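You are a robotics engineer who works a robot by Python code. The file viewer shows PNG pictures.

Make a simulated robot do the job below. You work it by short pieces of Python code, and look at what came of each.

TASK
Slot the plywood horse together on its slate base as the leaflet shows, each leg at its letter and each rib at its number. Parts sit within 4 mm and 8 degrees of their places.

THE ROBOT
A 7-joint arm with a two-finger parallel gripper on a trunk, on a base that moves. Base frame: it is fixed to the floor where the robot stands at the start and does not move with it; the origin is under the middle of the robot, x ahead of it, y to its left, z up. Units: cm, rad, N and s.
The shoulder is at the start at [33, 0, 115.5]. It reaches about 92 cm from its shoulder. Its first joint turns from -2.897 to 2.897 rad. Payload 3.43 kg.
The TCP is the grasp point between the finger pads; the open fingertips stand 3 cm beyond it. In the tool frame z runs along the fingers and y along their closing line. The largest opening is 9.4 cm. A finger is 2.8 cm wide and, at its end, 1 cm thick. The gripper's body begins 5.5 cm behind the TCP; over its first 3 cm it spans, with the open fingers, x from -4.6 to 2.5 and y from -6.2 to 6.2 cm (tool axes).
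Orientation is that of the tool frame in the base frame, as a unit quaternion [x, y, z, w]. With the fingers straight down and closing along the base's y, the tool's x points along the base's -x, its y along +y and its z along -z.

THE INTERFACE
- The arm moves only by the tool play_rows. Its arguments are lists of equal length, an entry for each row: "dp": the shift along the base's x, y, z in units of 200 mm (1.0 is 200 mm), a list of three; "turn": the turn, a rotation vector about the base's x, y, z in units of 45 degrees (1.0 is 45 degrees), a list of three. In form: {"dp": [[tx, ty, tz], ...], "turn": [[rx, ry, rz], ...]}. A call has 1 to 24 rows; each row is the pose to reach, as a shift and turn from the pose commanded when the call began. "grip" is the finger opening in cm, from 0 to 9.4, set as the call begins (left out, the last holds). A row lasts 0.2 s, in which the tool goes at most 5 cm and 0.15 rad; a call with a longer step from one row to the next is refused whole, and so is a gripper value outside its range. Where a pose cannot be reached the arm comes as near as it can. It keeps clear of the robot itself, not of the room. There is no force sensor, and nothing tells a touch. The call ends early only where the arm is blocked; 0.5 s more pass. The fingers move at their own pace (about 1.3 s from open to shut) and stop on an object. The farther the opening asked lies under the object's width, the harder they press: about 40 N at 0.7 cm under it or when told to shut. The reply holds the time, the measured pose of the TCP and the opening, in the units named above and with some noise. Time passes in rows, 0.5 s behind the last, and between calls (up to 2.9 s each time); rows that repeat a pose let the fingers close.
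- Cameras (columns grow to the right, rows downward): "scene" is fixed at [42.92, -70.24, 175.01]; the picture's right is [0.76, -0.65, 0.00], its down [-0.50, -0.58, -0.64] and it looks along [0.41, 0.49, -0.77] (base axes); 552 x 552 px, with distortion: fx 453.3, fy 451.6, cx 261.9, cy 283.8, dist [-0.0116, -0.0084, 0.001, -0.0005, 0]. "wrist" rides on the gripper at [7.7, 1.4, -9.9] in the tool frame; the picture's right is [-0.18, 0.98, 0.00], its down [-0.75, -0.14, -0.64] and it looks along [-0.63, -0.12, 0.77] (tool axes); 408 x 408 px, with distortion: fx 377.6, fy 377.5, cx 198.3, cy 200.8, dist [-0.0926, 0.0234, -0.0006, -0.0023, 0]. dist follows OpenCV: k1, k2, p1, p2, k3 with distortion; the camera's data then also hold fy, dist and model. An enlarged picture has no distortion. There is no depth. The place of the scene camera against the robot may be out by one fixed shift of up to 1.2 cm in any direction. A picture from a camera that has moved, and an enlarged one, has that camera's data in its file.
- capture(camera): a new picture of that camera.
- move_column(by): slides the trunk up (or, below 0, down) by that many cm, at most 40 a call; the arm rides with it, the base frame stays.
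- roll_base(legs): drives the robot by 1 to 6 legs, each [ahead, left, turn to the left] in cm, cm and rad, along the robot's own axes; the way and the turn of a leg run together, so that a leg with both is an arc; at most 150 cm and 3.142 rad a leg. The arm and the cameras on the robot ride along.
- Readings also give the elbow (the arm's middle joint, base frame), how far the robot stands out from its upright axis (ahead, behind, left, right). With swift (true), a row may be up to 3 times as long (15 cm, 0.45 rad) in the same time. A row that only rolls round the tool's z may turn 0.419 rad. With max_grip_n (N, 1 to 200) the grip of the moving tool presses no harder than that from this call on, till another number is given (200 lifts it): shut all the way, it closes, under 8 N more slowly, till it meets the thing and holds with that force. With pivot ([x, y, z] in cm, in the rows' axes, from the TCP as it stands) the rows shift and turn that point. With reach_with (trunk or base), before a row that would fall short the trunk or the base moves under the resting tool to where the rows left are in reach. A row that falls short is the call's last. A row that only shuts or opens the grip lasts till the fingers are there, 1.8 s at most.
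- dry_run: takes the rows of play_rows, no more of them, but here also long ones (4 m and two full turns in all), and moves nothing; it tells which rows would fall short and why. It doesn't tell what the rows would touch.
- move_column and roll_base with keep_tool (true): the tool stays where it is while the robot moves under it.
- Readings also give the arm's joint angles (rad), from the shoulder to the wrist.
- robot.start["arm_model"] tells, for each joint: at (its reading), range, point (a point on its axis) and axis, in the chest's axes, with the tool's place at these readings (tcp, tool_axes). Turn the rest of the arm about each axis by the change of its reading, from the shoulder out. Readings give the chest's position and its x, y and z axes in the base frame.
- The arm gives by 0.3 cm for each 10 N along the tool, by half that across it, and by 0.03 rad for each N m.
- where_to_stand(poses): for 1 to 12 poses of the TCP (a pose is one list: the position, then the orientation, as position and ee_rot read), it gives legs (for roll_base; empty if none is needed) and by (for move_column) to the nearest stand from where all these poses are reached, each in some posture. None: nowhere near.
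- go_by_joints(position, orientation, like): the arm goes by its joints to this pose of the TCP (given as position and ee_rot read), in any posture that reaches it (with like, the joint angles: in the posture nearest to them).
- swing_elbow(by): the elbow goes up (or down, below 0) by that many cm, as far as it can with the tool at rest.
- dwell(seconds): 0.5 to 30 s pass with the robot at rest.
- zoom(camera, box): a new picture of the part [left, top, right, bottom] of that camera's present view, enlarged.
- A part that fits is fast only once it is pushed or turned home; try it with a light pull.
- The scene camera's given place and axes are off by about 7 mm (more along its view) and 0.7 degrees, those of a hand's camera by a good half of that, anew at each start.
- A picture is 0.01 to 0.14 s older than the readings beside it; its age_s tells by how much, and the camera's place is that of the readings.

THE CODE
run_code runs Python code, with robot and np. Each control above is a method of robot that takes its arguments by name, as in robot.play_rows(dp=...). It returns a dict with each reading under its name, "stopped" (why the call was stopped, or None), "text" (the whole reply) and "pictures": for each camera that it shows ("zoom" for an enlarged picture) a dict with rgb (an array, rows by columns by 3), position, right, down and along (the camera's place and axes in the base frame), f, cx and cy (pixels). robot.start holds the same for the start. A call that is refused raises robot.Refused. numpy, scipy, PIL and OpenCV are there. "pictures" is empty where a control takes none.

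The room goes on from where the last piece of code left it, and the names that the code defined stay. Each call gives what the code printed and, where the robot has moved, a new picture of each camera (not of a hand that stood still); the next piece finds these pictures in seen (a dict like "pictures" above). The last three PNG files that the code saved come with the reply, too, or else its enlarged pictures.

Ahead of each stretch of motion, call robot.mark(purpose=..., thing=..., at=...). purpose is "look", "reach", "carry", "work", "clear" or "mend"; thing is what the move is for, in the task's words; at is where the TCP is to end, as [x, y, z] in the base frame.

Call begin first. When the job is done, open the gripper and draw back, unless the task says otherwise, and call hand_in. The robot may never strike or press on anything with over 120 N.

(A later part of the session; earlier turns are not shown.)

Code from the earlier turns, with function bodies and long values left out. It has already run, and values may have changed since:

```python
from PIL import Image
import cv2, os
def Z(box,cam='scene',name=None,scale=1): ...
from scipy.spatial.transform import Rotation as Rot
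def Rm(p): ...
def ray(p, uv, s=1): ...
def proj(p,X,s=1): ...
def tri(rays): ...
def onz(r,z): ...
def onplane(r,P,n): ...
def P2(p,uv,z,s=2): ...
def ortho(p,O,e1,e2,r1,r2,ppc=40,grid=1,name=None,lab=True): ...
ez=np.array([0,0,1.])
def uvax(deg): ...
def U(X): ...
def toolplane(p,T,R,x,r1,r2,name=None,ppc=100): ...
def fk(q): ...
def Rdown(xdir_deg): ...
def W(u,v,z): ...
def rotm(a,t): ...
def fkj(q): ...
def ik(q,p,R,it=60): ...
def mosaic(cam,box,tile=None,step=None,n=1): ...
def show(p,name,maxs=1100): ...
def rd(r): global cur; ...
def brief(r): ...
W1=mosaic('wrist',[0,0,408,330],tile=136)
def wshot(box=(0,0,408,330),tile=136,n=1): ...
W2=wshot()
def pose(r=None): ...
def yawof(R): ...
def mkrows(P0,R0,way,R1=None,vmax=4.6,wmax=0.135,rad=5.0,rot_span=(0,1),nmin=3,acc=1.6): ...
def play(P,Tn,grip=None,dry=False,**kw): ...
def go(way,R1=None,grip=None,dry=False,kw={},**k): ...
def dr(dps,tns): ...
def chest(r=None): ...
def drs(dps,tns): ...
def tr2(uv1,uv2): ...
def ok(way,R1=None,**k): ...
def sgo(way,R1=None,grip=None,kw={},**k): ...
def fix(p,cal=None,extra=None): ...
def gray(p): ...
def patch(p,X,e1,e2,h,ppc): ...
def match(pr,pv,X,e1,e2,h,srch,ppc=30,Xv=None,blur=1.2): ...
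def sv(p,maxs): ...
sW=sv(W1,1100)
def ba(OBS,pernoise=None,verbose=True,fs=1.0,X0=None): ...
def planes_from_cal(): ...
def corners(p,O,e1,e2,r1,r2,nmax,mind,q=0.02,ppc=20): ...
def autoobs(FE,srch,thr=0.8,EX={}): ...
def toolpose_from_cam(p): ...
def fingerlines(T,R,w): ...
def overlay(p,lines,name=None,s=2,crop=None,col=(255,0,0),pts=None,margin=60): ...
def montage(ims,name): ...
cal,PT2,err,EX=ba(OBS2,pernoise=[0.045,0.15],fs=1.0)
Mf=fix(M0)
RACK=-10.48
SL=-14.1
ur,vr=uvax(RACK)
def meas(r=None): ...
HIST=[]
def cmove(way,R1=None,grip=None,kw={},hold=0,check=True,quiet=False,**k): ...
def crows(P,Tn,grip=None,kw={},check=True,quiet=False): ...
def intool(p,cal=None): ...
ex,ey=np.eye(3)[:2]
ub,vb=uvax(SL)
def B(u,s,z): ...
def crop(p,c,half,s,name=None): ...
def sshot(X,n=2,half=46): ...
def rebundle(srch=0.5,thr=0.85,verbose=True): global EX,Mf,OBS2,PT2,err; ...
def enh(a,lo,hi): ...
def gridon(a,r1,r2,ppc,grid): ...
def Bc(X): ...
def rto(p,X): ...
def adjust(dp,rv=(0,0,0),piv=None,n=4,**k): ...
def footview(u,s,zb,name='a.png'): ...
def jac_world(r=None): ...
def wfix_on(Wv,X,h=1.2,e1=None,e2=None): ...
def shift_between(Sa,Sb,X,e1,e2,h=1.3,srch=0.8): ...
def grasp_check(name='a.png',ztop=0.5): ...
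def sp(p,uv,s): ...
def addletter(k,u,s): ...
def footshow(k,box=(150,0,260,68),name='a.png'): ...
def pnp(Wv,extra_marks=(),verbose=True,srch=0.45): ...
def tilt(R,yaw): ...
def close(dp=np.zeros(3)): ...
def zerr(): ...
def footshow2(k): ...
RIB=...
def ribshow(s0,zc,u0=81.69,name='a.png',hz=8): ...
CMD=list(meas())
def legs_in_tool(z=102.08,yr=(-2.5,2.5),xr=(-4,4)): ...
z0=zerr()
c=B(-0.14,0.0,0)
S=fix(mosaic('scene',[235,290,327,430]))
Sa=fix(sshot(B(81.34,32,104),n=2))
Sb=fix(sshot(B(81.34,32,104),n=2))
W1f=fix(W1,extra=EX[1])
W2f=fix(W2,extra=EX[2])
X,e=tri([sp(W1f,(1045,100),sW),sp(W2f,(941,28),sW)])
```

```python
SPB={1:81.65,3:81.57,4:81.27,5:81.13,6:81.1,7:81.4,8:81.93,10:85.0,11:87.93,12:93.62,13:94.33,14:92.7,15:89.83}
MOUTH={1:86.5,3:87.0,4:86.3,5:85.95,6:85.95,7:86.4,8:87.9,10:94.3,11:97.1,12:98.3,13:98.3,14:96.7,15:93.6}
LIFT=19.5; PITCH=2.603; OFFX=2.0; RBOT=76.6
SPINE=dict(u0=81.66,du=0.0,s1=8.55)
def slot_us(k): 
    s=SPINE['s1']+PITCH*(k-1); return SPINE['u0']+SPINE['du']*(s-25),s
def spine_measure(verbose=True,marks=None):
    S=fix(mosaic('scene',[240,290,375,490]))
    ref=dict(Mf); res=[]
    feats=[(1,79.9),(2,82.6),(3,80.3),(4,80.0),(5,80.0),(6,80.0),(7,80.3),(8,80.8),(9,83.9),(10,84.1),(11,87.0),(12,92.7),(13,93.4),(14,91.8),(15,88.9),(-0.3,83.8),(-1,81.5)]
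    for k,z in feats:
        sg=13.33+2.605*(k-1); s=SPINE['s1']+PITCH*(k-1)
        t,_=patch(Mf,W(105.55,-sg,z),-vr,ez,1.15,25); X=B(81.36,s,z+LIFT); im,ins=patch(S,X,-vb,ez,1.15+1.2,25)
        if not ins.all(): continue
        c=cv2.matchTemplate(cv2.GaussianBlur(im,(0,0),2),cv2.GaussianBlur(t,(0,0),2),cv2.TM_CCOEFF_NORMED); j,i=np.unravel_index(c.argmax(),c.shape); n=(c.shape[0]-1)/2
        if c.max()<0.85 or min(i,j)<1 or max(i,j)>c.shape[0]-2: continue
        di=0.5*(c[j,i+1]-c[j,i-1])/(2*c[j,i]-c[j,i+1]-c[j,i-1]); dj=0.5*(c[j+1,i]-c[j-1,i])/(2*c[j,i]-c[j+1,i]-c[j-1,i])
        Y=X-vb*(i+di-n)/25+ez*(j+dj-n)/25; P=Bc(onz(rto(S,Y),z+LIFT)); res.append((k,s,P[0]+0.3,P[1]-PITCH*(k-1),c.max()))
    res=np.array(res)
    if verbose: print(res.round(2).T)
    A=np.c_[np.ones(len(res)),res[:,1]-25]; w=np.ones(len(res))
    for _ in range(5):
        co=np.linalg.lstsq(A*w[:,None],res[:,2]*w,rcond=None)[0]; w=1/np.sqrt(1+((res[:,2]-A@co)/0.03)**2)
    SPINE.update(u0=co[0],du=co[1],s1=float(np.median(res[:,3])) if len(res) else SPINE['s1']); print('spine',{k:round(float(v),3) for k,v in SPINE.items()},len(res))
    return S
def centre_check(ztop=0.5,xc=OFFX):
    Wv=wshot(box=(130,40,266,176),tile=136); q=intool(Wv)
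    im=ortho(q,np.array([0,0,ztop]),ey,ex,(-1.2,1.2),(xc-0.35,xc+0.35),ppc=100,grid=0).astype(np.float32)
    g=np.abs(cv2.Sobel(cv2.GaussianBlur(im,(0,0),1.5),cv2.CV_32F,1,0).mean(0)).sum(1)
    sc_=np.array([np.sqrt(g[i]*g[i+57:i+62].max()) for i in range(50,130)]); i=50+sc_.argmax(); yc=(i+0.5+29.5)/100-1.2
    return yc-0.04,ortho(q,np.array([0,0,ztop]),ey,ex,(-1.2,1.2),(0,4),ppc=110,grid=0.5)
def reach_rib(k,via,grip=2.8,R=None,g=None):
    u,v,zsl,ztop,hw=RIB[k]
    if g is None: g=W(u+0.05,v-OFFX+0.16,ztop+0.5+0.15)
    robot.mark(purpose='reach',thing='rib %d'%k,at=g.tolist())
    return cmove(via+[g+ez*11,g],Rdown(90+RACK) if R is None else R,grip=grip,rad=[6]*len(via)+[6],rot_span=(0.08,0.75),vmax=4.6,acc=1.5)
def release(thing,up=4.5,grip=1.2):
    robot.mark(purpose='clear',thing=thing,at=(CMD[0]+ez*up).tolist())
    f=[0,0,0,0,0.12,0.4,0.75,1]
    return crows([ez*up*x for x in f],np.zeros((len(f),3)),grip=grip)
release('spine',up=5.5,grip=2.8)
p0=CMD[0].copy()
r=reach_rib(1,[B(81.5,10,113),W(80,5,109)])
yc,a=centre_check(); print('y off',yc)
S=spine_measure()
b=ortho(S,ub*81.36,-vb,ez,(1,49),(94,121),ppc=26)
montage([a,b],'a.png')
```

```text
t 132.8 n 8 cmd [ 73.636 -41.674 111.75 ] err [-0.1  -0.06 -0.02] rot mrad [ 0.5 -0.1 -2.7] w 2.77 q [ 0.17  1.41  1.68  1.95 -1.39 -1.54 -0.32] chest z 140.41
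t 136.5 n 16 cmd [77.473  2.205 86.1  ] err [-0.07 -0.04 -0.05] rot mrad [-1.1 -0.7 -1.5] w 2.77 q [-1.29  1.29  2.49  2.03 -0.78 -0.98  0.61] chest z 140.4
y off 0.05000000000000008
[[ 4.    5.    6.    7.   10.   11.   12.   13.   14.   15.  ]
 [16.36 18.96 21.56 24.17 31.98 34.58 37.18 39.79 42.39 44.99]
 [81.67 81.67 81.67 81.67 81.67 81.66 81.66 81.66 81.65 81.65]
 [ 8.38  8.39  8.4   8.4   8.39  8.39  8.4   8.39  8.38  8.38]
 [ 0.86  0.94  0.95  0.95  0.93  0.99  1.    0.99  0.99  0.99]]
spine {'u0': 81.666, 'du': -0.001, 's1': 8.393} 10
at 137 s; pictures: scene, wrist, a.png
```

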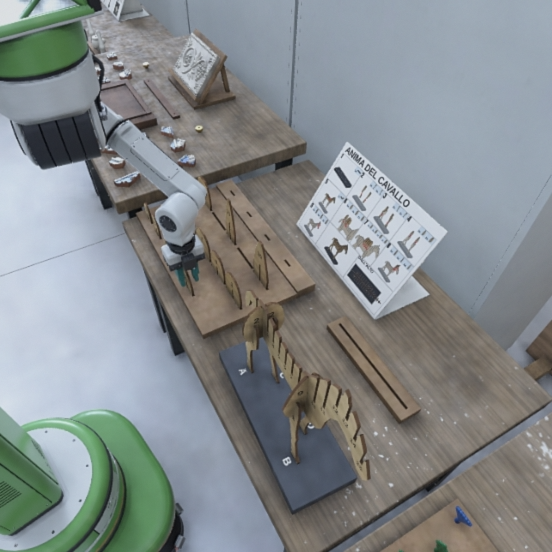

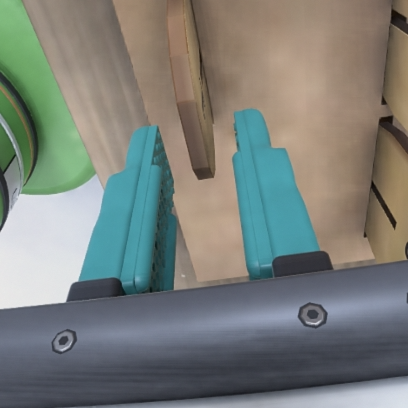

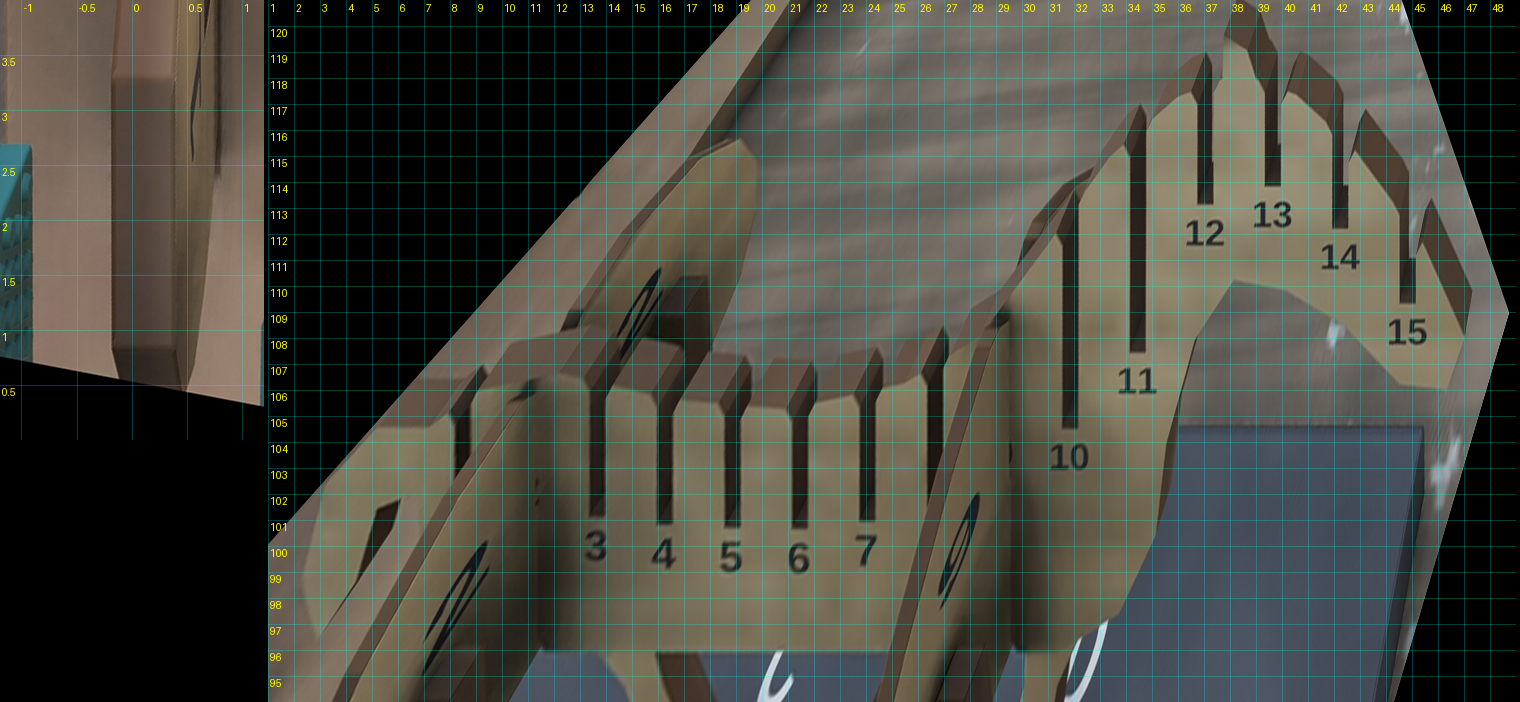

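```python
GR={}
def grasp(k,yc=0.0):
    d=ur*yc if abs(yc)>0.12 else np.zeros(3)
    close(d); GR[k]=dict(z=HIST[-1][3][2]); print('grasp z',round(GR[k]['z'],2))
OFFS=dict(u=0.12,s=0.13,z=-0.1)
def hover_pose(k,gap=0.7):
    u,s=slot_us(k); z=MOUTH[k]+LIFT+gap+GR[k]['z']-RBOT
    return B(u+OFFX-OFFS['u'],s-OFFS['s'],z-OFFS['z'])
RPL=Rot.from_rotvec(vb*0.002).as_matrix()@Rdown(180+SL)
def carry_rib(k,via,rad,h=None,R=None,span=(0.25,0.85)):
    h=hover_pose(k) if h is None else h; robot.mark(purpose='carry',thing='rib %d'%k,at=h.tolist())
    return cmove(via+[h+ez*5,h],RPL if R is None else R,rot_span=span,rad=rad+[3],vmax=4.5,acc=1.4)
def rib_measure(k,dz_in=0.0,name='a.png'):
    """slot of the held rib in the scene picture -> its u and s, given its height"""
    Tm,Rm_=meas(); u,s=slot_us(k); ztop=RIB[k][2]+Tm[2]-GR[k]['z']+dz_in; zb=ztop-(RIB[k][2]-RBOT)
    S=fix(sshot(B(u,s,ztop-2),n=2)); ppc=80; r1=(u-1.5,u+1.5); r2=(zb+0.6,ztop+1.6)
    im=cv2.GaussianBlur(ortho(S,-vb*(s+0.3),ub,ez,r1,r2,ppc=ppc,grid=0).astype(np.float32),(0,0),1.5)
    lum=im.mean(2); rows=slice(int((r2[1]-(ztop-0.9))*ppc),int((r2[1]-(max(zb+1.4,ztop-3.5)))*ppc))
    gx=np.abs(cv2.Sobel(im,cv2.CV_32F,1,0)).sum(2)[rows].mean(0); gl=cv2.Sobel(lum,cv2.CV_32F,1,0)[rows].mean(0)
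    cand=[(np.sqrt(gx[i]*max(gl[i+d],0)),i,d) for i in range(50,140) for d in range(47,55)]; _,i,d=max(cand)
    uc=r1[0]+(i+d/2+0.5)/ppc
    gy=-cv2.Sobel(lum,cv2.CV_32F,0,1)[:,i+d-18:i+d-5].mean(1); j=6+gy[6:int(3.0*ppc)].argmax(); zc=r2[1]-(j+0.5)/ppc
    P=Bc(onz(rto(S,B(uc,s+0.3,zc)),ztop)); ur_,sr=P[0],P[1]-0.3
    tl=tilt(Rm_,180+SL)
    print('slot top seen u %.2f z %.2f (exp z %.2f) w %.2f -> rib u %.2f s %.2f | slot u %.2f s %.2f | need du %.2f ds %.2f | tcp'%(uc,zc,ztop,d/ppc,ur_,sr,u,s,u-ur_,s-sr),Bc(Tm).round(2),'tilt',tl.round(3))
    a=ortho(S,-vb*(s+0.3),ub,ez,(u-5,u+5),(zb-3,ztop+4.5),ppc=48,grid=1).copy()
    for x in (uc-0.32,uc+0.32): cv2.circle(a,(int((x-u+5)*48),int((ztop+4.5-zc)*48)),2,(255,0,0),-1)
    Wv=wshot(box=(140,0,276,136),tile=136); q=intool(Wv); zm=MOUTH[k]+LIFT-0.3
    b=ortho(q,np.array([0,0,Tm[2]-zm]),-ey,-ex,(-3,3),(-3.5,1.5),ppc=110,grid=0.5)
    montage([a,b],name); return u-ur_,s-sr
grasp(1,yc); p0=CMD[0].copy()
r=carry_rib(1,[p0+ez*16,W(83,3,116)],[9,8])
du,ds=rib_measure(1)
```

```text
t 137.7 n 1 cmd [77.473  2.205 86.1  ] err [-0.04 -0.07 -0.02] rot mrad [-2.1  0.2 -2. ] w 0.5 q [-1.29  1.29  2.49  2.03 -0.78 -0.98  0.61] chest z 140.39
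grasp z 86.08
t 142.4 n 22 cmd [ 79.026 -28.37  116.279] err [-0.28 -0.15  0.1 ] rot mrad [-1.1  5.1 -0.8] w 0.5 q [-0.28  1.41  1.6   2.25 -1.44 -1.64 -1.73] chest z 140.6
slot top seen u 81.60 z 111.16 (exp z 111.40) w 0.62 -> rib u 81.51 s 8.58 | slot u 81.68 s 8.39 | need du 0.16 ds -0.19 | tcp [ 83.32   8.47 116.38] tilt [-0.002  0.007 -0.001]
at 142 s; pictures: scene, wrist, a.png
```

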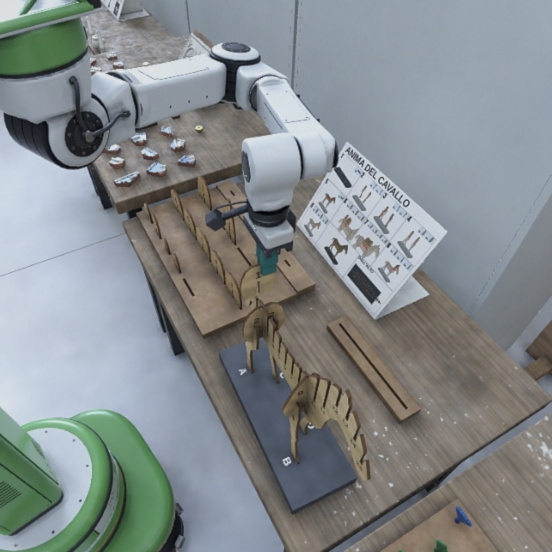

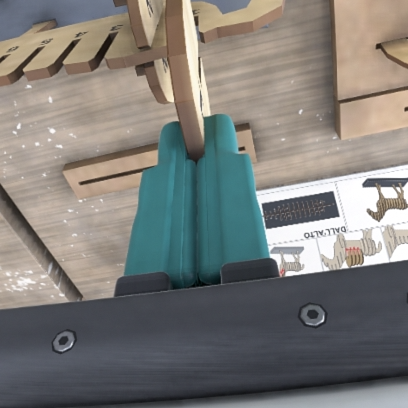

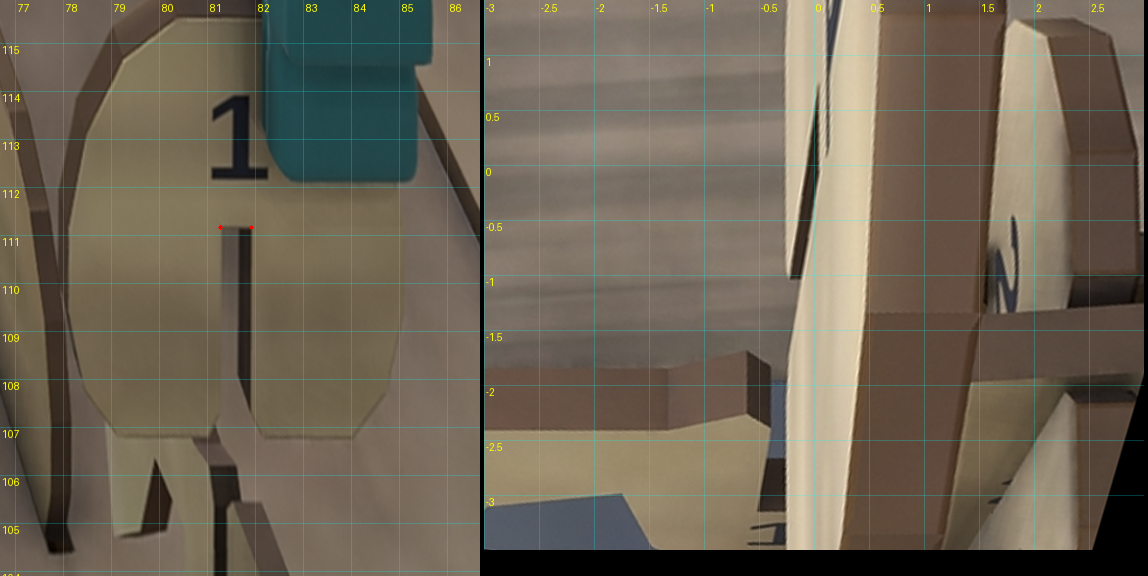

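```python
def insert(k,du,ds,over=0.3,rv=np.zeros(3)):
    Tz=CMD[0][2]-0.05; zb=Tz-(GR[k]['z']-RBOT); zst=zb+RIB[k][2]-RBOT; zm=MOUTH[k]+LIFT; zs_=SPB[k]+LIFT
    total=zst-zs_; e2=min(zst-zm,zb-zs_); d1=zb-zm+1.6; d2=min(max(e2+1.9,d1+0.5),total-0.3)
    c=B(du,ds,0); robot.mark(purpose='carry',thing='rib %d'%k,at=(CMD[0]+c-ez*total).tolist()); print('stages',round(d1,2),round(d2,2),round(total,2))
    crows([c-ez*0.3,c-ez*0.8,c-ez*(0.5*(0.8+d1)),c-ez*d1],[rv]*4)
    if zerr()>0.3: print('RESIST 1'); return False
    n=max(2,int(np.ceil((d2-d1)/1.4))); adjust(-ez*(d2-d1),n=n)
    if zerr()>0.3: print('RESIST 2'); return False
    robot.mark(purpose='work',thing='rib %d'%k,at=(CMD[0]-ez*(total-d2)).tolist())
    n=max(2,int(np.ceil((total+over-d2)/1.3))); adjust(-ez*(total+over-d2),n=n)
    print('seat: tcp z %.2f expected %.2f'%(HIST[-1][3][2],zs_+GR[k]['z']-RIB[k][2])); return True
def seat_view(k,name='a.png'):
    u,s=slot_us(k); zc=SPB[k]+LIFT; S=fix(sshot(B(u,s,zc+1),n=1)); top=zc+RIB[k][3]-RIB[k][2]
    print('rib top should be at %.2f'%top)
    a=ortho(S,-vb*(s+0.3),ub,ez,(u-5.5,u+5.5),(top-9,top+2),ppc=44,grid=1)
    montage([a,crop(S,proj(S,B(u,s,zc+2))[0],(120,120),2)['rgb']],name)
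okk=insert(1,0.08,-0.04); seat_view(1)
```

```text
stages 2.35 7.15 10.1
t 143.6 n 4 cmd [ 79.114 -28.35  113.929] err [-0.18 -0.14 -0.  ] rot mrad [-0.8  5.2 -0. ] w 0.5 q [-0.29  1.38  1.65  2.24 -1.37 -1.62 -1.71] chest z 140.6
t 144.8 n 4 cmd [ 79.114 -28.35  109.129] err [-0.12 -0.03 -0.23] rot mrad [-2.4  3.2  1.1] w 0.5 q [-0.3   1.32  1.76  2.2  -1.26 -1.57 -1.68] chest z 140.56
t 145.6 n 3 cmd [ 79.114 -28.35  105.879] err [-0.08 -0.14  0.28] rot mrad [-3.8  9.3  0.6] w 0.5 q [-0.31  1.28  1.82  2.17 -1.2  -1.53 -1.66] chest z 140.6
seat: tcp z 106.16 expected 106.13
rib top should be at 105.50
at 146 s; pictures: scene, wrist, a.png
```

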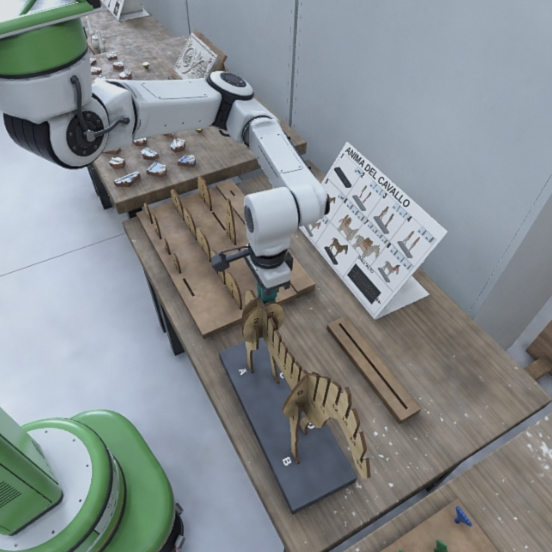

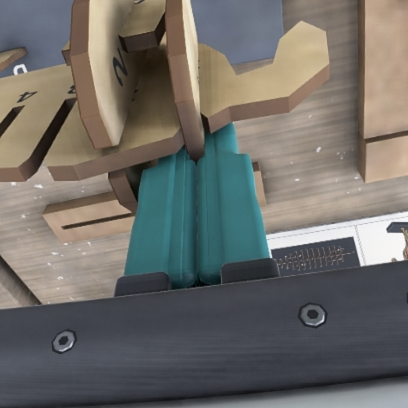

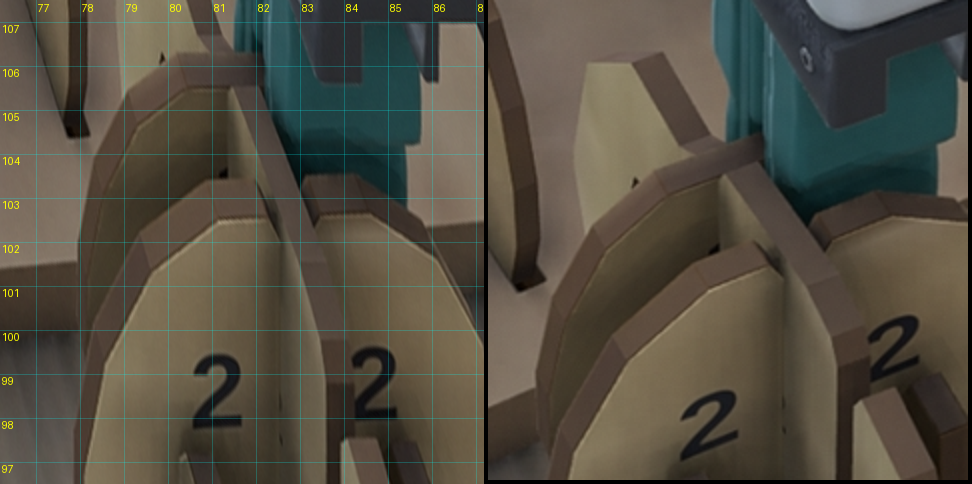

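```python
def zest(): return 0.7*(CMD[0][2]-0.09)+0.3*HIST[-1][3][2]
def grasp(k,yc=0.0):
    d=ur*yc if abs(yc)>0.12 else np.zeros(3)
    close(d); GR[k]=dict(z=zest()); print('grasp z',round(GR[k]['z'],2))
def rib_measure(k,dz_in=0.0,name='a.png',extra=None):
    Tm,Rm_=meas(); Tm[2]=zest(); u,s=slot_us(k); ztop=RIB[k][2]+Tm[2]-GR[k]['z']+dz_in; zb=ztop-(RIB[k][2]-RBOT)
    S=fix(sshot(B(u,s,ztop-2),n=2)); ppc=80; r1=(u-1.5,u+1.5); r2=(zb+0.6,ztop+1.0)
    im=cv2.GaussianBlur(ortho(S,-vb*(s+0.3),ub,ez,r1,r2,ppc=ppc,grid=0).astype(np.float32),(0,0),1.5)
    lum=im.mean(2); rows=slice(int((r2[1]-(ztop-0.9))*ppc),int((r2[1]-(max(zb+1.4,ztop-3.5)))*ppc))
    gx=np.abs(cv2.Sobel(im,cv2.CV_32F,1,0)).sum(2)[rows].mean(0); gl=cv2.Sobel(lum,cv2.CV_32F,1,0)[rows].mean(0)
    cand=[(np.sqrt(gx[i]*max(gl[i+d],0)),i,d) for i in range(50,140) for d in range(47,55)]; _,i,d=max(cand)
    uc=r1[0]+(i+d/2+0.5)/ppc
    gy=-cv2.Sobel(lum,cv2.CV_32F,0,1)[:,i+d-18:i+d-5].mean(1); j=6+gy[6:int(2.2*ppc)].argmax(); zc=r2[1]-(j+0.5)/ppc
    P=Bc(onz(rto(S,B(uc,s+0.3,zc)),ztop)); ur_,sr=P[0],P[1]-0.3
    tl=tilt(Rm_,180+SL)
    print('SCENE: slot top u %.2f z %.2f (exp z %.2f) w %.2f -> need du %.2f ds %.2f (slot u %.2f s %.2f) | tcp'%(uc,zc,ztop,d/ppc,u-ur_,s-sr,u,s),Bc(Tm).round(2),'tilt',tl.round(3))
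    a=ortho(S,-vb*(s+0.3),ub,ez,(u-4,u+4),(zb-2,ztop+3),ppc=40,grid=1).copy()
    for x in (uc-0.32,uc+0.32): cv2.circle(a,(int((x-u+4)*40),int((ztop+3-zc)*40)),2,(255,0,0),-1)
    # wrist: the spine's tail-side face outline drawn where it should be if the rib were lined up
    Wv=wshot(box=(140,0,276,136),tile=136); q=intool(Wv); zm=REAR[k]+LIFT
    b=ortho(q,np.array([0,0,Tm[2]-zm]),-ey,-ex,(-2,2),(-3.2,0),ppc=130,grid=0.25)
    montage([a,b]+([extra] if extra is not None else []),name); return u-ur_,s-sr
REAR={1:85.5,3:86.95,4:86.3,5:85.95,6:85.72,7:86.25,8:87.1,10:92.55,11:95.95,12:98.0,13:98.6,14:96.7,15:93.6}  # height of the rear chamfer's top
def next_rib(prev,k,up=4.5,via_out=None,via_in=None,rad_in=None):
    release('rib %d'%prev,up=up)
    p0=CMD[0].copy(); u,v=RIB[k][:2]
    reach_rib(k,via_out if via_out is not None else [W(86,-2,max(p0[2]+1,112))])
    yc,a=centre_check(); print('y off %.2f'%yc)
    spine_measure(verbose=False)
    if abs(yc)>0.4: montage([a],'a.png'); raise RuntimeError('off centre')
    grasp(k,yc); p0=CMD[0].copy()
    carry_rib(k,via_in if via_in is not None else [p0+ez*22,W(86,-2,119)],rad_in or [10,8])
    return rib_measure(k,extra=a)
du,ds=next_rib(1,3,via_in=[W(85.28,6.84,112)],rad_in=[12])
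```

```text
t 148.2 n 8 cmd [ 79.114 -28.35  110.379] err [-0.26 -0.09 -0.01] rot mrad [ 1.7  5.8 -1.3] w 1.12 q [-0.3   1.33  1.73  2.21 -1.29 -1.59 -1.69] chest z 140.91
t 152.6 n 20 cmd [85.102 -8.786 87.7  ] err [-0.13 -0.12 -0.04] rot mrad [ 2.9 -0.  -0.2] w 2.79 q [-0.78  1.31  2.37  1.91 -0.96 -0.98  0.31] chest z 140.81
y off 0.09
spine {'u0': 81.686, 'du': -0.001, 's1': 8.355} 10
t 153.6 n 1 cmd [85.102 -8.786 87.7  ] err [-0.1  -0.12  0.  ] rot mrad [ 2.7 -0.2 -0.2] w 0.47 q [-0.78  1.31  2.37  1.91 -0.96 -0.98  0.31] chest z 140.81
grasp z 87.64
t 158.4 n 22 cmd [ 77.789 -33.388 118.338] err [-0.09 -0.11  0.01] rot mrad [ 1.6  2.1 -0.8] w 0.46 q [-0.11  1.47  1.57  2.15 -1.49 -1.62 -1.8 ] chest z 140.88
SCENE: slot top u 81.74 z 112.41 (exp z 112.47) w 0.62 -> need du -0.02 ds -0.04 (slot u 81.70 s 13.56) | tcp [ 83.52  13.56 118.28] tilt [ 0.001  0.004 -0.001]
at 158 s; pictures: scene, wrist, a.png
```

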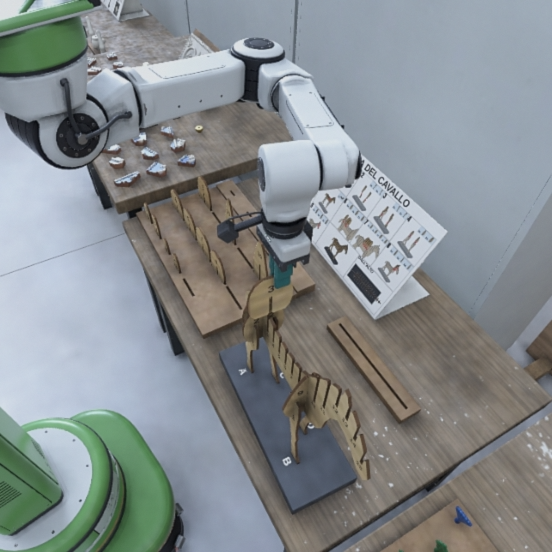

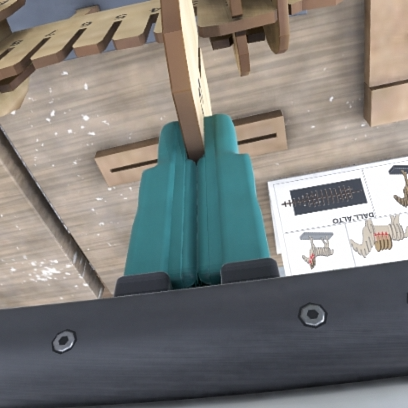

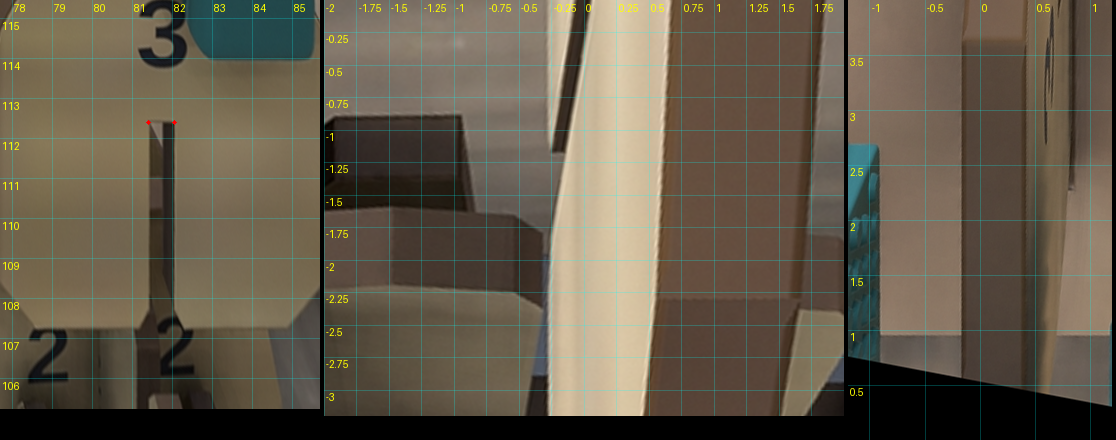

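```python
okk=insert(3,0,0); assert okk
seat_view(3,'b.png')
assert abs(HIST[-1][3][2]-(SPB[3]+LIFT+GR[3]['z']-RIB[3][2]))<0.25 and zerr()>0.05
du,ds=next_rib(3,4,via_in=[W(85.28,16.64,110),W(85,-4,121)],rad_in=[12,8])
```

```text
stages 2.35 7.88 11.41
t 159.5 n 4 cmd [ 77.789 -33.388 115.988] err [-0.15 -0.16 -0.1 ] rot mrad [ 2.5  3.5 -1.1] w 0.46 q [-0.11  1.44  1.62  2.14 -1.44 -1.6  -1.79] chest z 140.88
t 160.6 n 4 cmd [ 77.789 -33.388 110.458] err [-0.17 -0.07 -0.11] rot mrad [ 0.7  4.  -1.4] w 0.46 q [-0.12  1.36  1.73  2.12 -1.32 -1.54 -1.77] chest z 140.85
t 161.5 n 3 cmd [ 77.789 -33.388 106.628] err [-0.08 -0.13  0.24] rot mrad [ 0.3  7.  -0.8] w 0.46 q [-0.13  1.33  1.8   2.08 -1.26 -1.5  -1.75] chest z 140.59
seat: tcp z 106.86 expected 106.88
rib top should be at 106.29
t 164.0 n 8 cmd [ 77.789 -33.388 111.128] err [-0.12 -0.02 -0.04] rot mrad [ 0.6  9.1 -1.5] w 1.18 q [-0.12  1.39  1.72  2.12 -1.35 -1.54 -1.77] chest z 140.56
t 168.4 n 20 cmd [86.884  0.851 87.07 ] err [-0.07 -0.05 -0.04] rot mrad [-1.8 -0.1 -0.3] w 2.77 q [-1.16  1.25  2.3   1.84 -0.99 -1.01  0.78] chest z 140.64
y off 0.08
spine {'u0': 81.689, 'du': -0.001, 's1': 8.356} 10
t 169.1 n 1 cmd [86.884  0.851 87.07 ] err [-0.04 -0.05 -0.08] rot mrad [-1.8 -0.1 -0.4] w 0.49 q [-1.16  1.25  2.3   1.84 -0.99 -1.01  0.78] chest z 140.64
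grasp z 86.98
t 173.9 n 22 cmd [ 77.154 -35.913 116.982] err [-0.1  -0.07 -0.16] rot mrad [ 0.8  1.5 -0.5] w 0.48 q [-0.03  1.46  1.6   2.09 -1.47 -1.6  -1.81] chest z 140.8
SCENE: slot top u 81.70 z 111.39 (exp z 111.44) w 0.62 -> need du 0.01 ds -0.03 (slot u 81.70 s 16.16) | tcp [ 83.49  16.13 116.87] tilt [ 0.     0.004 -0.   ]
at 174 s; pictures: scene, wrist, b.png, a.png
```

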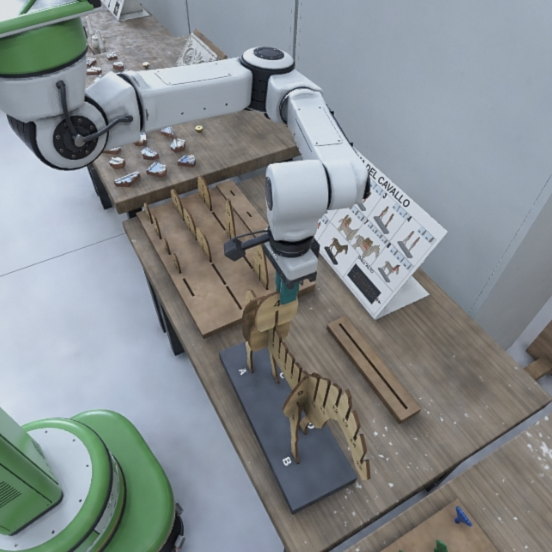

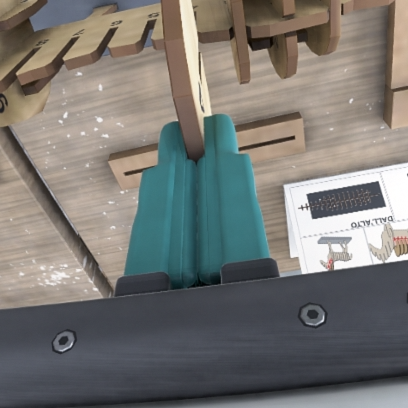

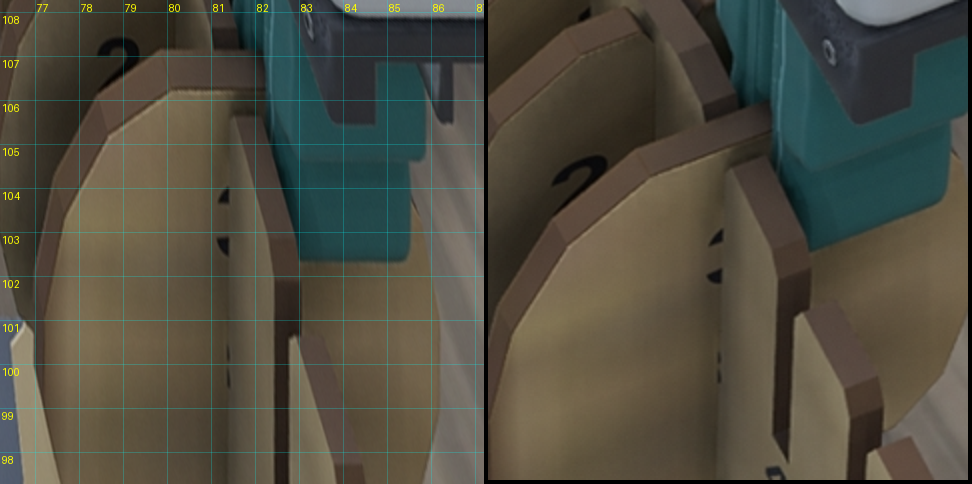

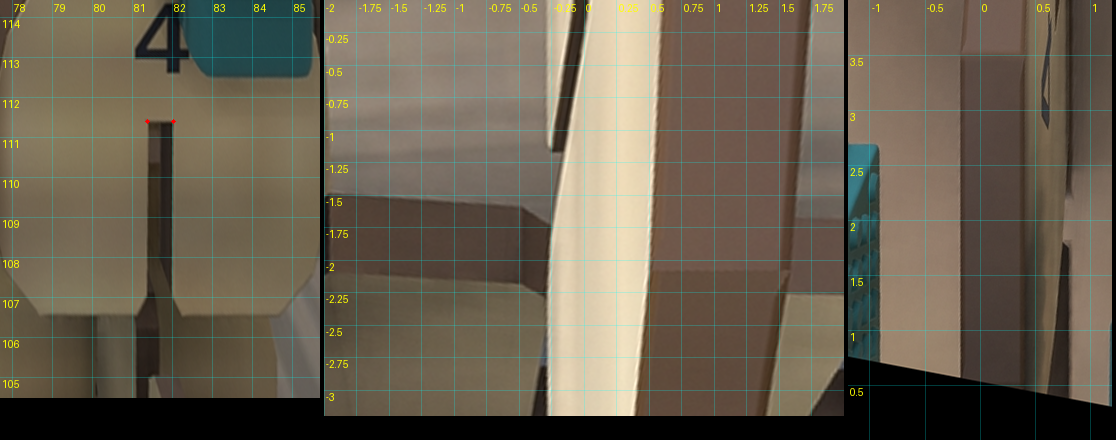

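```python
def insert(k,du,ds,over=0.25,rv=np.zeros(3),careful=False):
    Tz=zest(); zb=Tz-(GR[k]['z']-RBOT); zst=zb+RIB[k][2]-RBOT; zm=MOUTH[k]+LIFT; zs_=SPB[k]+LIFT
    total=zst-zs_; e2=min(zst-zm,zb-zs_); d1=zb-zm+1.6; d2=min(max(e2+1.8,d1+0.5),total-0.3)
    c=B(du,ds,0); robot.mark(purpose='carry',thing='rib %d'%k,at=(CMD[0]+c-ez*total).tolist()); print('stages',round(d1,2),round(d2,2),round(total,2))
    if careful or max(abs(du),abs(ds))>0.15:
        crows([c-ez*0.3,c-ez*0.8,c-ez*(0.5*(0.8+d1)),c-ez*d1],[rv]*4)
        if zerr()>0.3: print('RESIST 1'); return False
        adjust(-ez*(d2-d1),n=max(2,int(np.ceil((d2-d1)/1.4))))
    else:
        zz=[0.4,1.1]+list(np.linspace(1.1,d2-0.7,int(np.ceil((d2-1.8)/1.3))+1)[1:])+[d2]
        crows([c-ez*z for z in zz],[rv]*len(zz))
    if zerr()>0.3: print('RESIST 2'); return False
    robot.mark(purpose='work',thing='rib %d'%k,at=(CMD[0]-ez*(total-d2)).tolist())
    n=max(2,int(np.ceil((total+over-d2)/1.3))); adjust(-ez*(total+over-d2),n=n)
    e=HIST[-1][3][2]-(zs_+GR[k]['z']-RIB[k][2]); print('seat: tcp z off expected by %.2f'%e); return abs(e)<0.25
assert insert(4,0,0.02)
du,ds=next_rib(4,5,via_in=[W(85.28,36.79,108),W(85,-4,121)],rad_in=[13,8])
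```

```text
stages 2.29 7.44 10.67
t 175.8 n 8 cmd [ 77.149 -35.932 109.544] err [-0.23 -0.08 -0.08] rot mrad [ 0.2  1.8 -0.8] w 0.48 q [-0.04  1.36  1.73  2.05 -1.31 -1.53 -1.79] chest z 140.75
t 176.7 n 3 cmd [ 77.149 -35.932 106.064] err [-0.11 -0.03  0.18] rot mrad [ 0.8  4.3 -1. ] w 0.48 q [-0.04  1.31  1.79  2.01 -1.25 -1.48 -1.77] chest z 140.87
seat: tcp z off expected by 0.04
t 179.3 n 8 cmd [ 77.149 -35.932 110.564] err [-0.12  0.03 -0.1 ] rot mrad [-0.2  5.5 -1.4] w 1.16 q [-0.04  1.38  1.72  2.06 -1.34 -1.53 -1.79] chest z 140.49
t 183.7 n 20 cmd [90.549 20.665 86.8  ] err [ 0.05  0.08 -0.19] rot mrad [ 4.4 -0.2 -1.1] w 2.77 q [-1.48  1.23  2.14  1.45 -1.23 -1.    1.57] chest z 140.48
y off 0.04
spine {'u0': 81.677, 'du': -0.002, 's1': 8.346} 9
t 184.9 n 1 cmd [90.549 20.665 86.8  ] err [-0.03 -0.06 -0.11] rot mrad [ 4.8 -1.4 -1.2] w 0.46 q [-1.48  1.23  2.14  1.46 -1.23 -1.    1.57] chest z 140.48
grasp z 86.7
t 189.7 n 22 cmd [ 76.515 -38.426 116.353] err [-0.03  0.12 -0.14] rot mrad [-2.4  1.7 -5.2] w 0.46 q [ 0.03  1.43  1.58  2.03 -1.44 -1.62 -1.82] chest z 140.78
SCENE: slot top u 81.71 z 111.20 (exp z 110.94) w 0.62 -> need du -0.11 ds 0.15 (slot u 81.69 s 18.76) | tcp [ 83.51  18.52 116.25] tilt [-0.003  0.003 -0.005]
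at 190 s; pictures: scene, wrist, a.png
```

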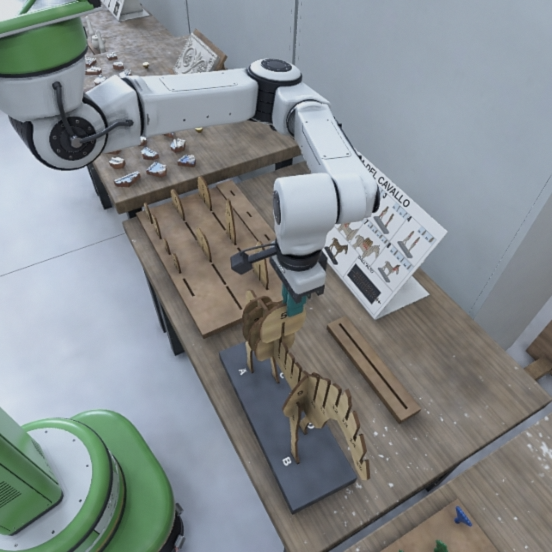

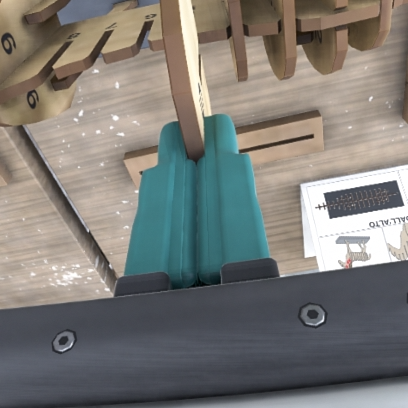

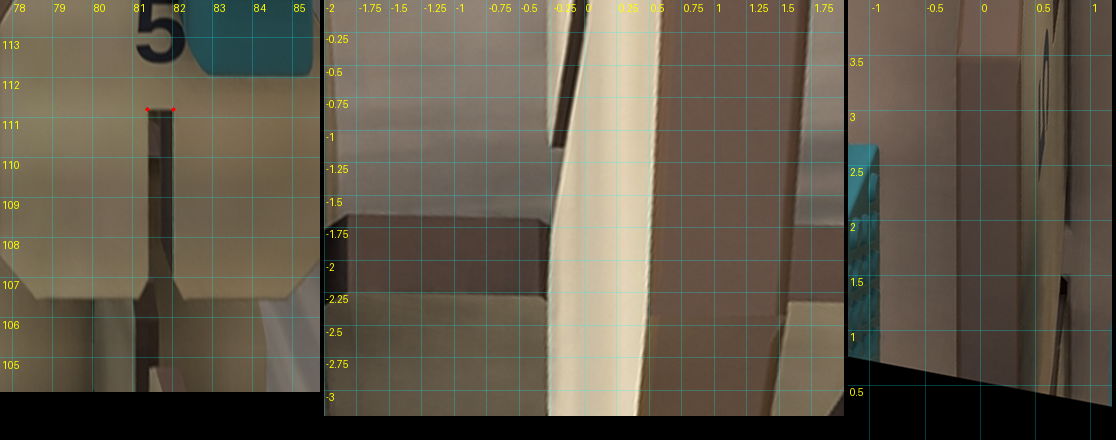

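```python
assert insert(5,-0.05,0.1)
du,ds=next_rib(5,6,via_in=[W(85.28,47,106),W(85,-5,120.5)],rad_in=[13,8])
```

```text
stages 2.29 7.29 10.31
t 191.7 n 8 cmd [ 76.442 -38.511 109.059] err [-0.09  0.04 -0.16] rot mrad [-2.3  2.6 -4.7] w 0.46 q [ 0.03  1.33  1.71  1.98 -1.29 -1.54 -1.79] chest z 140.8
t 192.6 n 3 cmd [ 76.442 -38.511 105.789] err [-0.11 -0.15  0.16] rot mrad [-2.7  6.3 -5.2] w 0.46 q [ 0.03  1.29  1.76  1.95 -1.25 -1.5  -1.77] chest z 140.83
seat: tcp z off expected by 0.01
t 195.1 n 8 cmd [ 76.442 -38.511 110.289] err [-0.32 -0.03 -0.01] rot mrad [-2.7  6.9 -5.1] w 1.17 q [ 0.03  1.36  1.69  2.   -1.33 -1.55 -1.8 ] chest z 140.5
t 200.1 n 21 cmd [92.405 30.694 86.7  ] err [-0.13 -0.01 -0.13] rot mrad [ 3.2  3.2 -0.6] w 2.76 q [-1.48  1.19  2.03  1.12 -1.38 -1.01  1.96] chest z 140.57
y off 0.17
spine {'u0': 81.679, 'du': -0.002, 's1': 8.352} 8
t 201.2 n 5 cmd [92.572 30.663 86.7  ] err [-0.04 -0.01 -0.04] rot mrad [3.  2.4 0.3] w 0.45 q [-1.47  1.19  2.02  1.12 -1.38 -1.02  1.96] chest z 140.57
grasp z 86.62
t 207.3 n 25 cmd [ 75.875 -40.955 116.274] err [-0.11 -0.11 -0.1 ] rot mrad [-1.3  6.4 -2.4] w 0.45 q [ 0.11  1.44  1.59  1.96 -1.45 -1.6  -1.83] chest z 140.9
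SCENE: slot top u 82.01 z 110.46 (exp z 110.91) w 0.64 -> need du -0.17 ds -0.25 (slot u 81.69 s 21.37) | tcp [ 83.49  21.37 116.18] tilt [-0.003  0.008 -0.002]
at 207 s; pictures: scene, wrist, a.png
```

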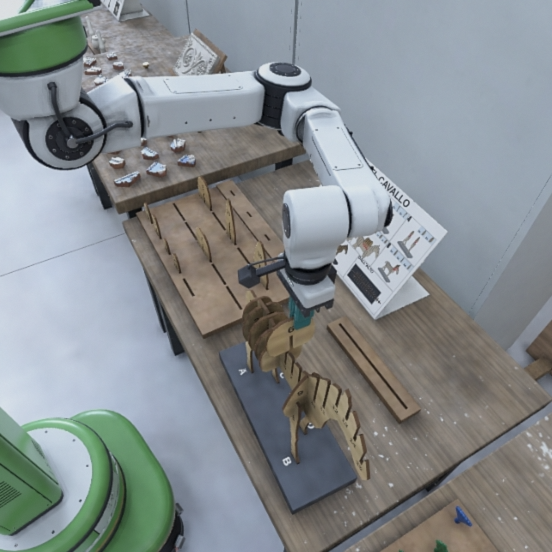

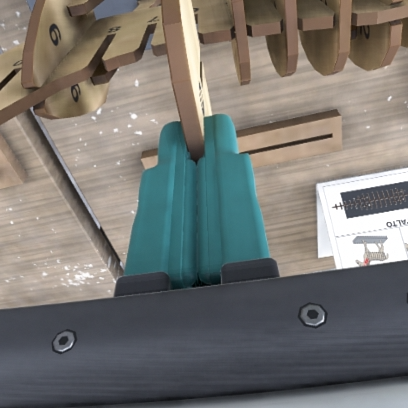

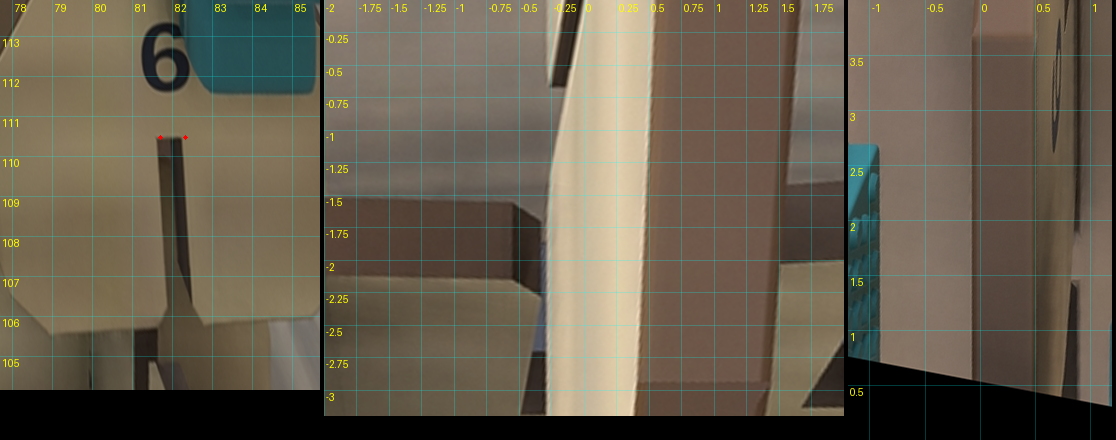

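```python
u,s=slot_us(6)
robot.mark(purpose='mend',thing='rib 6',at=(CMD[0]+B(0.15,0,0.25)).tolist())
piv=B(81.92,s,110.46)-(B(83.66,s,116.18)-CMD[0])
r=adjust(B(-0.2,0,0.35),vb*0.06,piv=piv,n=3)
GR[6]['z']=86.97
du,ds=rib_measure(6)
```

```text
t 208.2 n 3 cmd [ 76.011 -40.99  116.509] err [-0.14 -0.12 -0.14] rot mrad [-0.2 -1.7 -3.3] w 0.45 q [ 0.1   1.42  1.57  1.93 -1.49 -1.61 -1.79] chest z 140.9
SCENE: slot top u 81.79 z 110.80 (exp z 110.78) w 0.62 -> need du -0.11 ds 0.01 (slot u 81.69 s 21.37) | tcp [ 83.6   21.38 116.4 ] tilt [ 0.     0.06  -0.003]
at 208 s; pictures: scene, wrist, a.png
```

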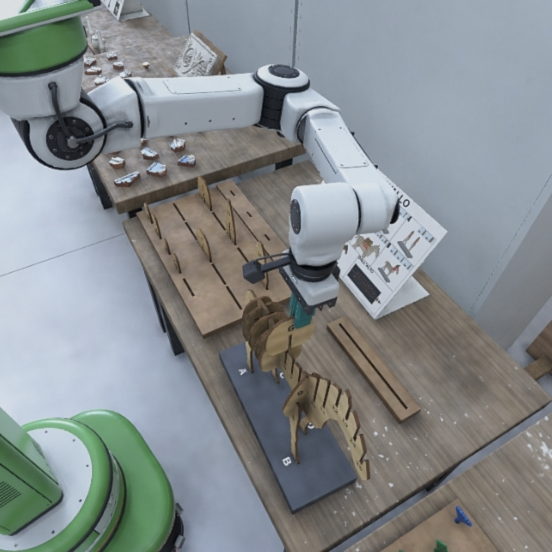

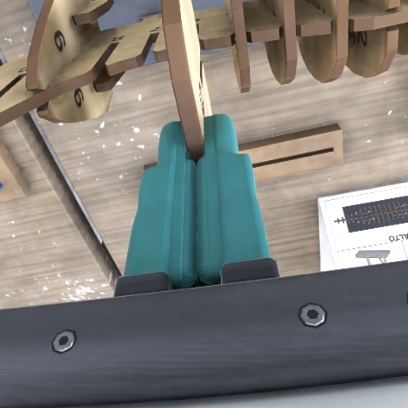

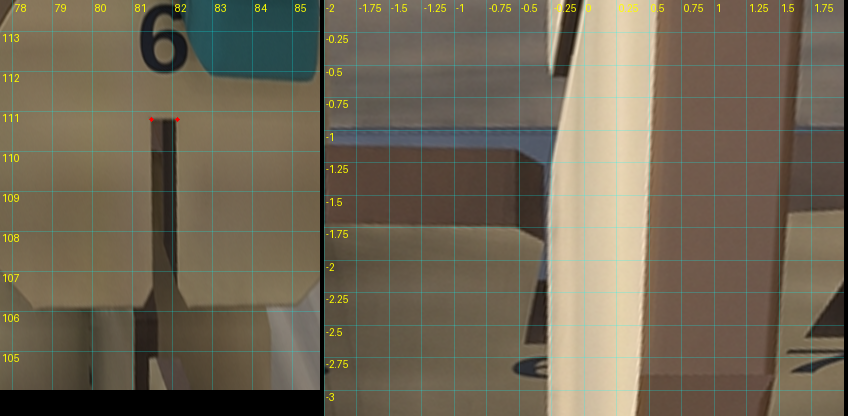

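```python
def carry_rib(k,via,rad,h=None,R=None,span=(0.25,0.85)):
    h=hover_pose(k) if h is None else h; robot.mark(purpose='carry',thing='rib %d'%k,at=h.tolist())
    pre=np.array([[0,0,z] for z in (0.3,0.9,1.8)]); P,Tn=mkrows(CMD[0]+pre[-1],CMD[1],via+[h+ez*5,h],RPL if R is None else R,rot_span=span,rad=rad+[3],vmax=4.8,acc=1.7)
    return crows(np.vstack([pre,P+pre[-1]]),np.vstack([np.zeros((3,3)),Tn]))
assert insert(6,-0.09,0.02,rv=vb*0.004,careful=True)
seat_view(6,'b.png')
du,ds=next_rib(6,7,via_in=[W(85.28,26.63,108),W(85,-7,121)],rad_in=[12,8])
```

```text
stages 2.18 7.13 10.18
t 209.5 n 4 cmd [ 75.919 -40.987 114.326] err [-0.08 -0.06 -0.17] rot mrad [-2.7  6.3 -2.2] w 0.45 q [ 0.09  1.38  1.61  1.92 -1.45 -1.58 -1.77] chest z 140.9
t 210.5 n 4 cmd [ 75.919 -40.987 109.376] err [-0.13 -0.06 -0.02] rot mrad [-2.1  5.9 -2.6] w 0.45 q [ 0.09  1.33  1.69  1.89 -1.38 -1.52 -1.75] chest z 140.55
t 211.4 n 3 cmd [ 75.919 -40.987 106.076] err [-0.09 -0.01  0.14] rot mrad [-2.3  7.8 -2.6] w 0.45 q [ 0.09  1.28  1.73  1.86 -1.32 -1.49 -1.73] chest z 140.56
seat: tcp z off expected by -0.00
rib top should be at 105.30
t 213.8 n 8 cmd [ 75.919 -40.987 110.576] err [-0.09  0.05 -0.17] rot mrad [ 3.5  2.1 -3.9] w 1.17 q [ 0.09  1.34  1.67  1.9  -1.39 -1.55 -1.75] chest z 140.9
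t 218.3 n 20 cmd [88.701 10.674 87.32 ] err [-0.08 -0.1   0.16] rot mrad [3.1 0.5 0.1] w 2.78 q [-1.37  1.27  2.23  1.71 -1.1  -1.    1.17] chest z 140.34
y off 0.13
spine {'u0': 81.66, 'du': -0.005, 's1': 8.344} 7
t 219.4 n 5 cmd [88.829 10.65  87.32 ] err [-0.09 -0.01  0.04] rot mrad [ 4.3  0.3 -0.9] w 0.5 q [-1.37  1.26  2.23  1.7  -1.11 -1.    1.17] chest z 140.33
grasp z 87.27
t 225.3 n 25 cmd [ 75.222 -43.467 117.37 ] err [-0.21  0.07 -0.25] rot mrad [ 0.6  2.4 -1.6] w 0.5 q [ 0.18  1.46  1.56  1.9  -1.47 -1.62 -1.84] chest z 140.52
SCENE: slot top u 81.57 z 111.75 (exp z 111.58) w 0.62 -> need du 0.04 ds 0.09 (slot u 81.67 s 23.96) | tcp [ 83.33  23.82 117.23] tilt [ 0.     0.004 -0.002]
at 225 s; pictures: scene, wrist, b.png, a.png
```

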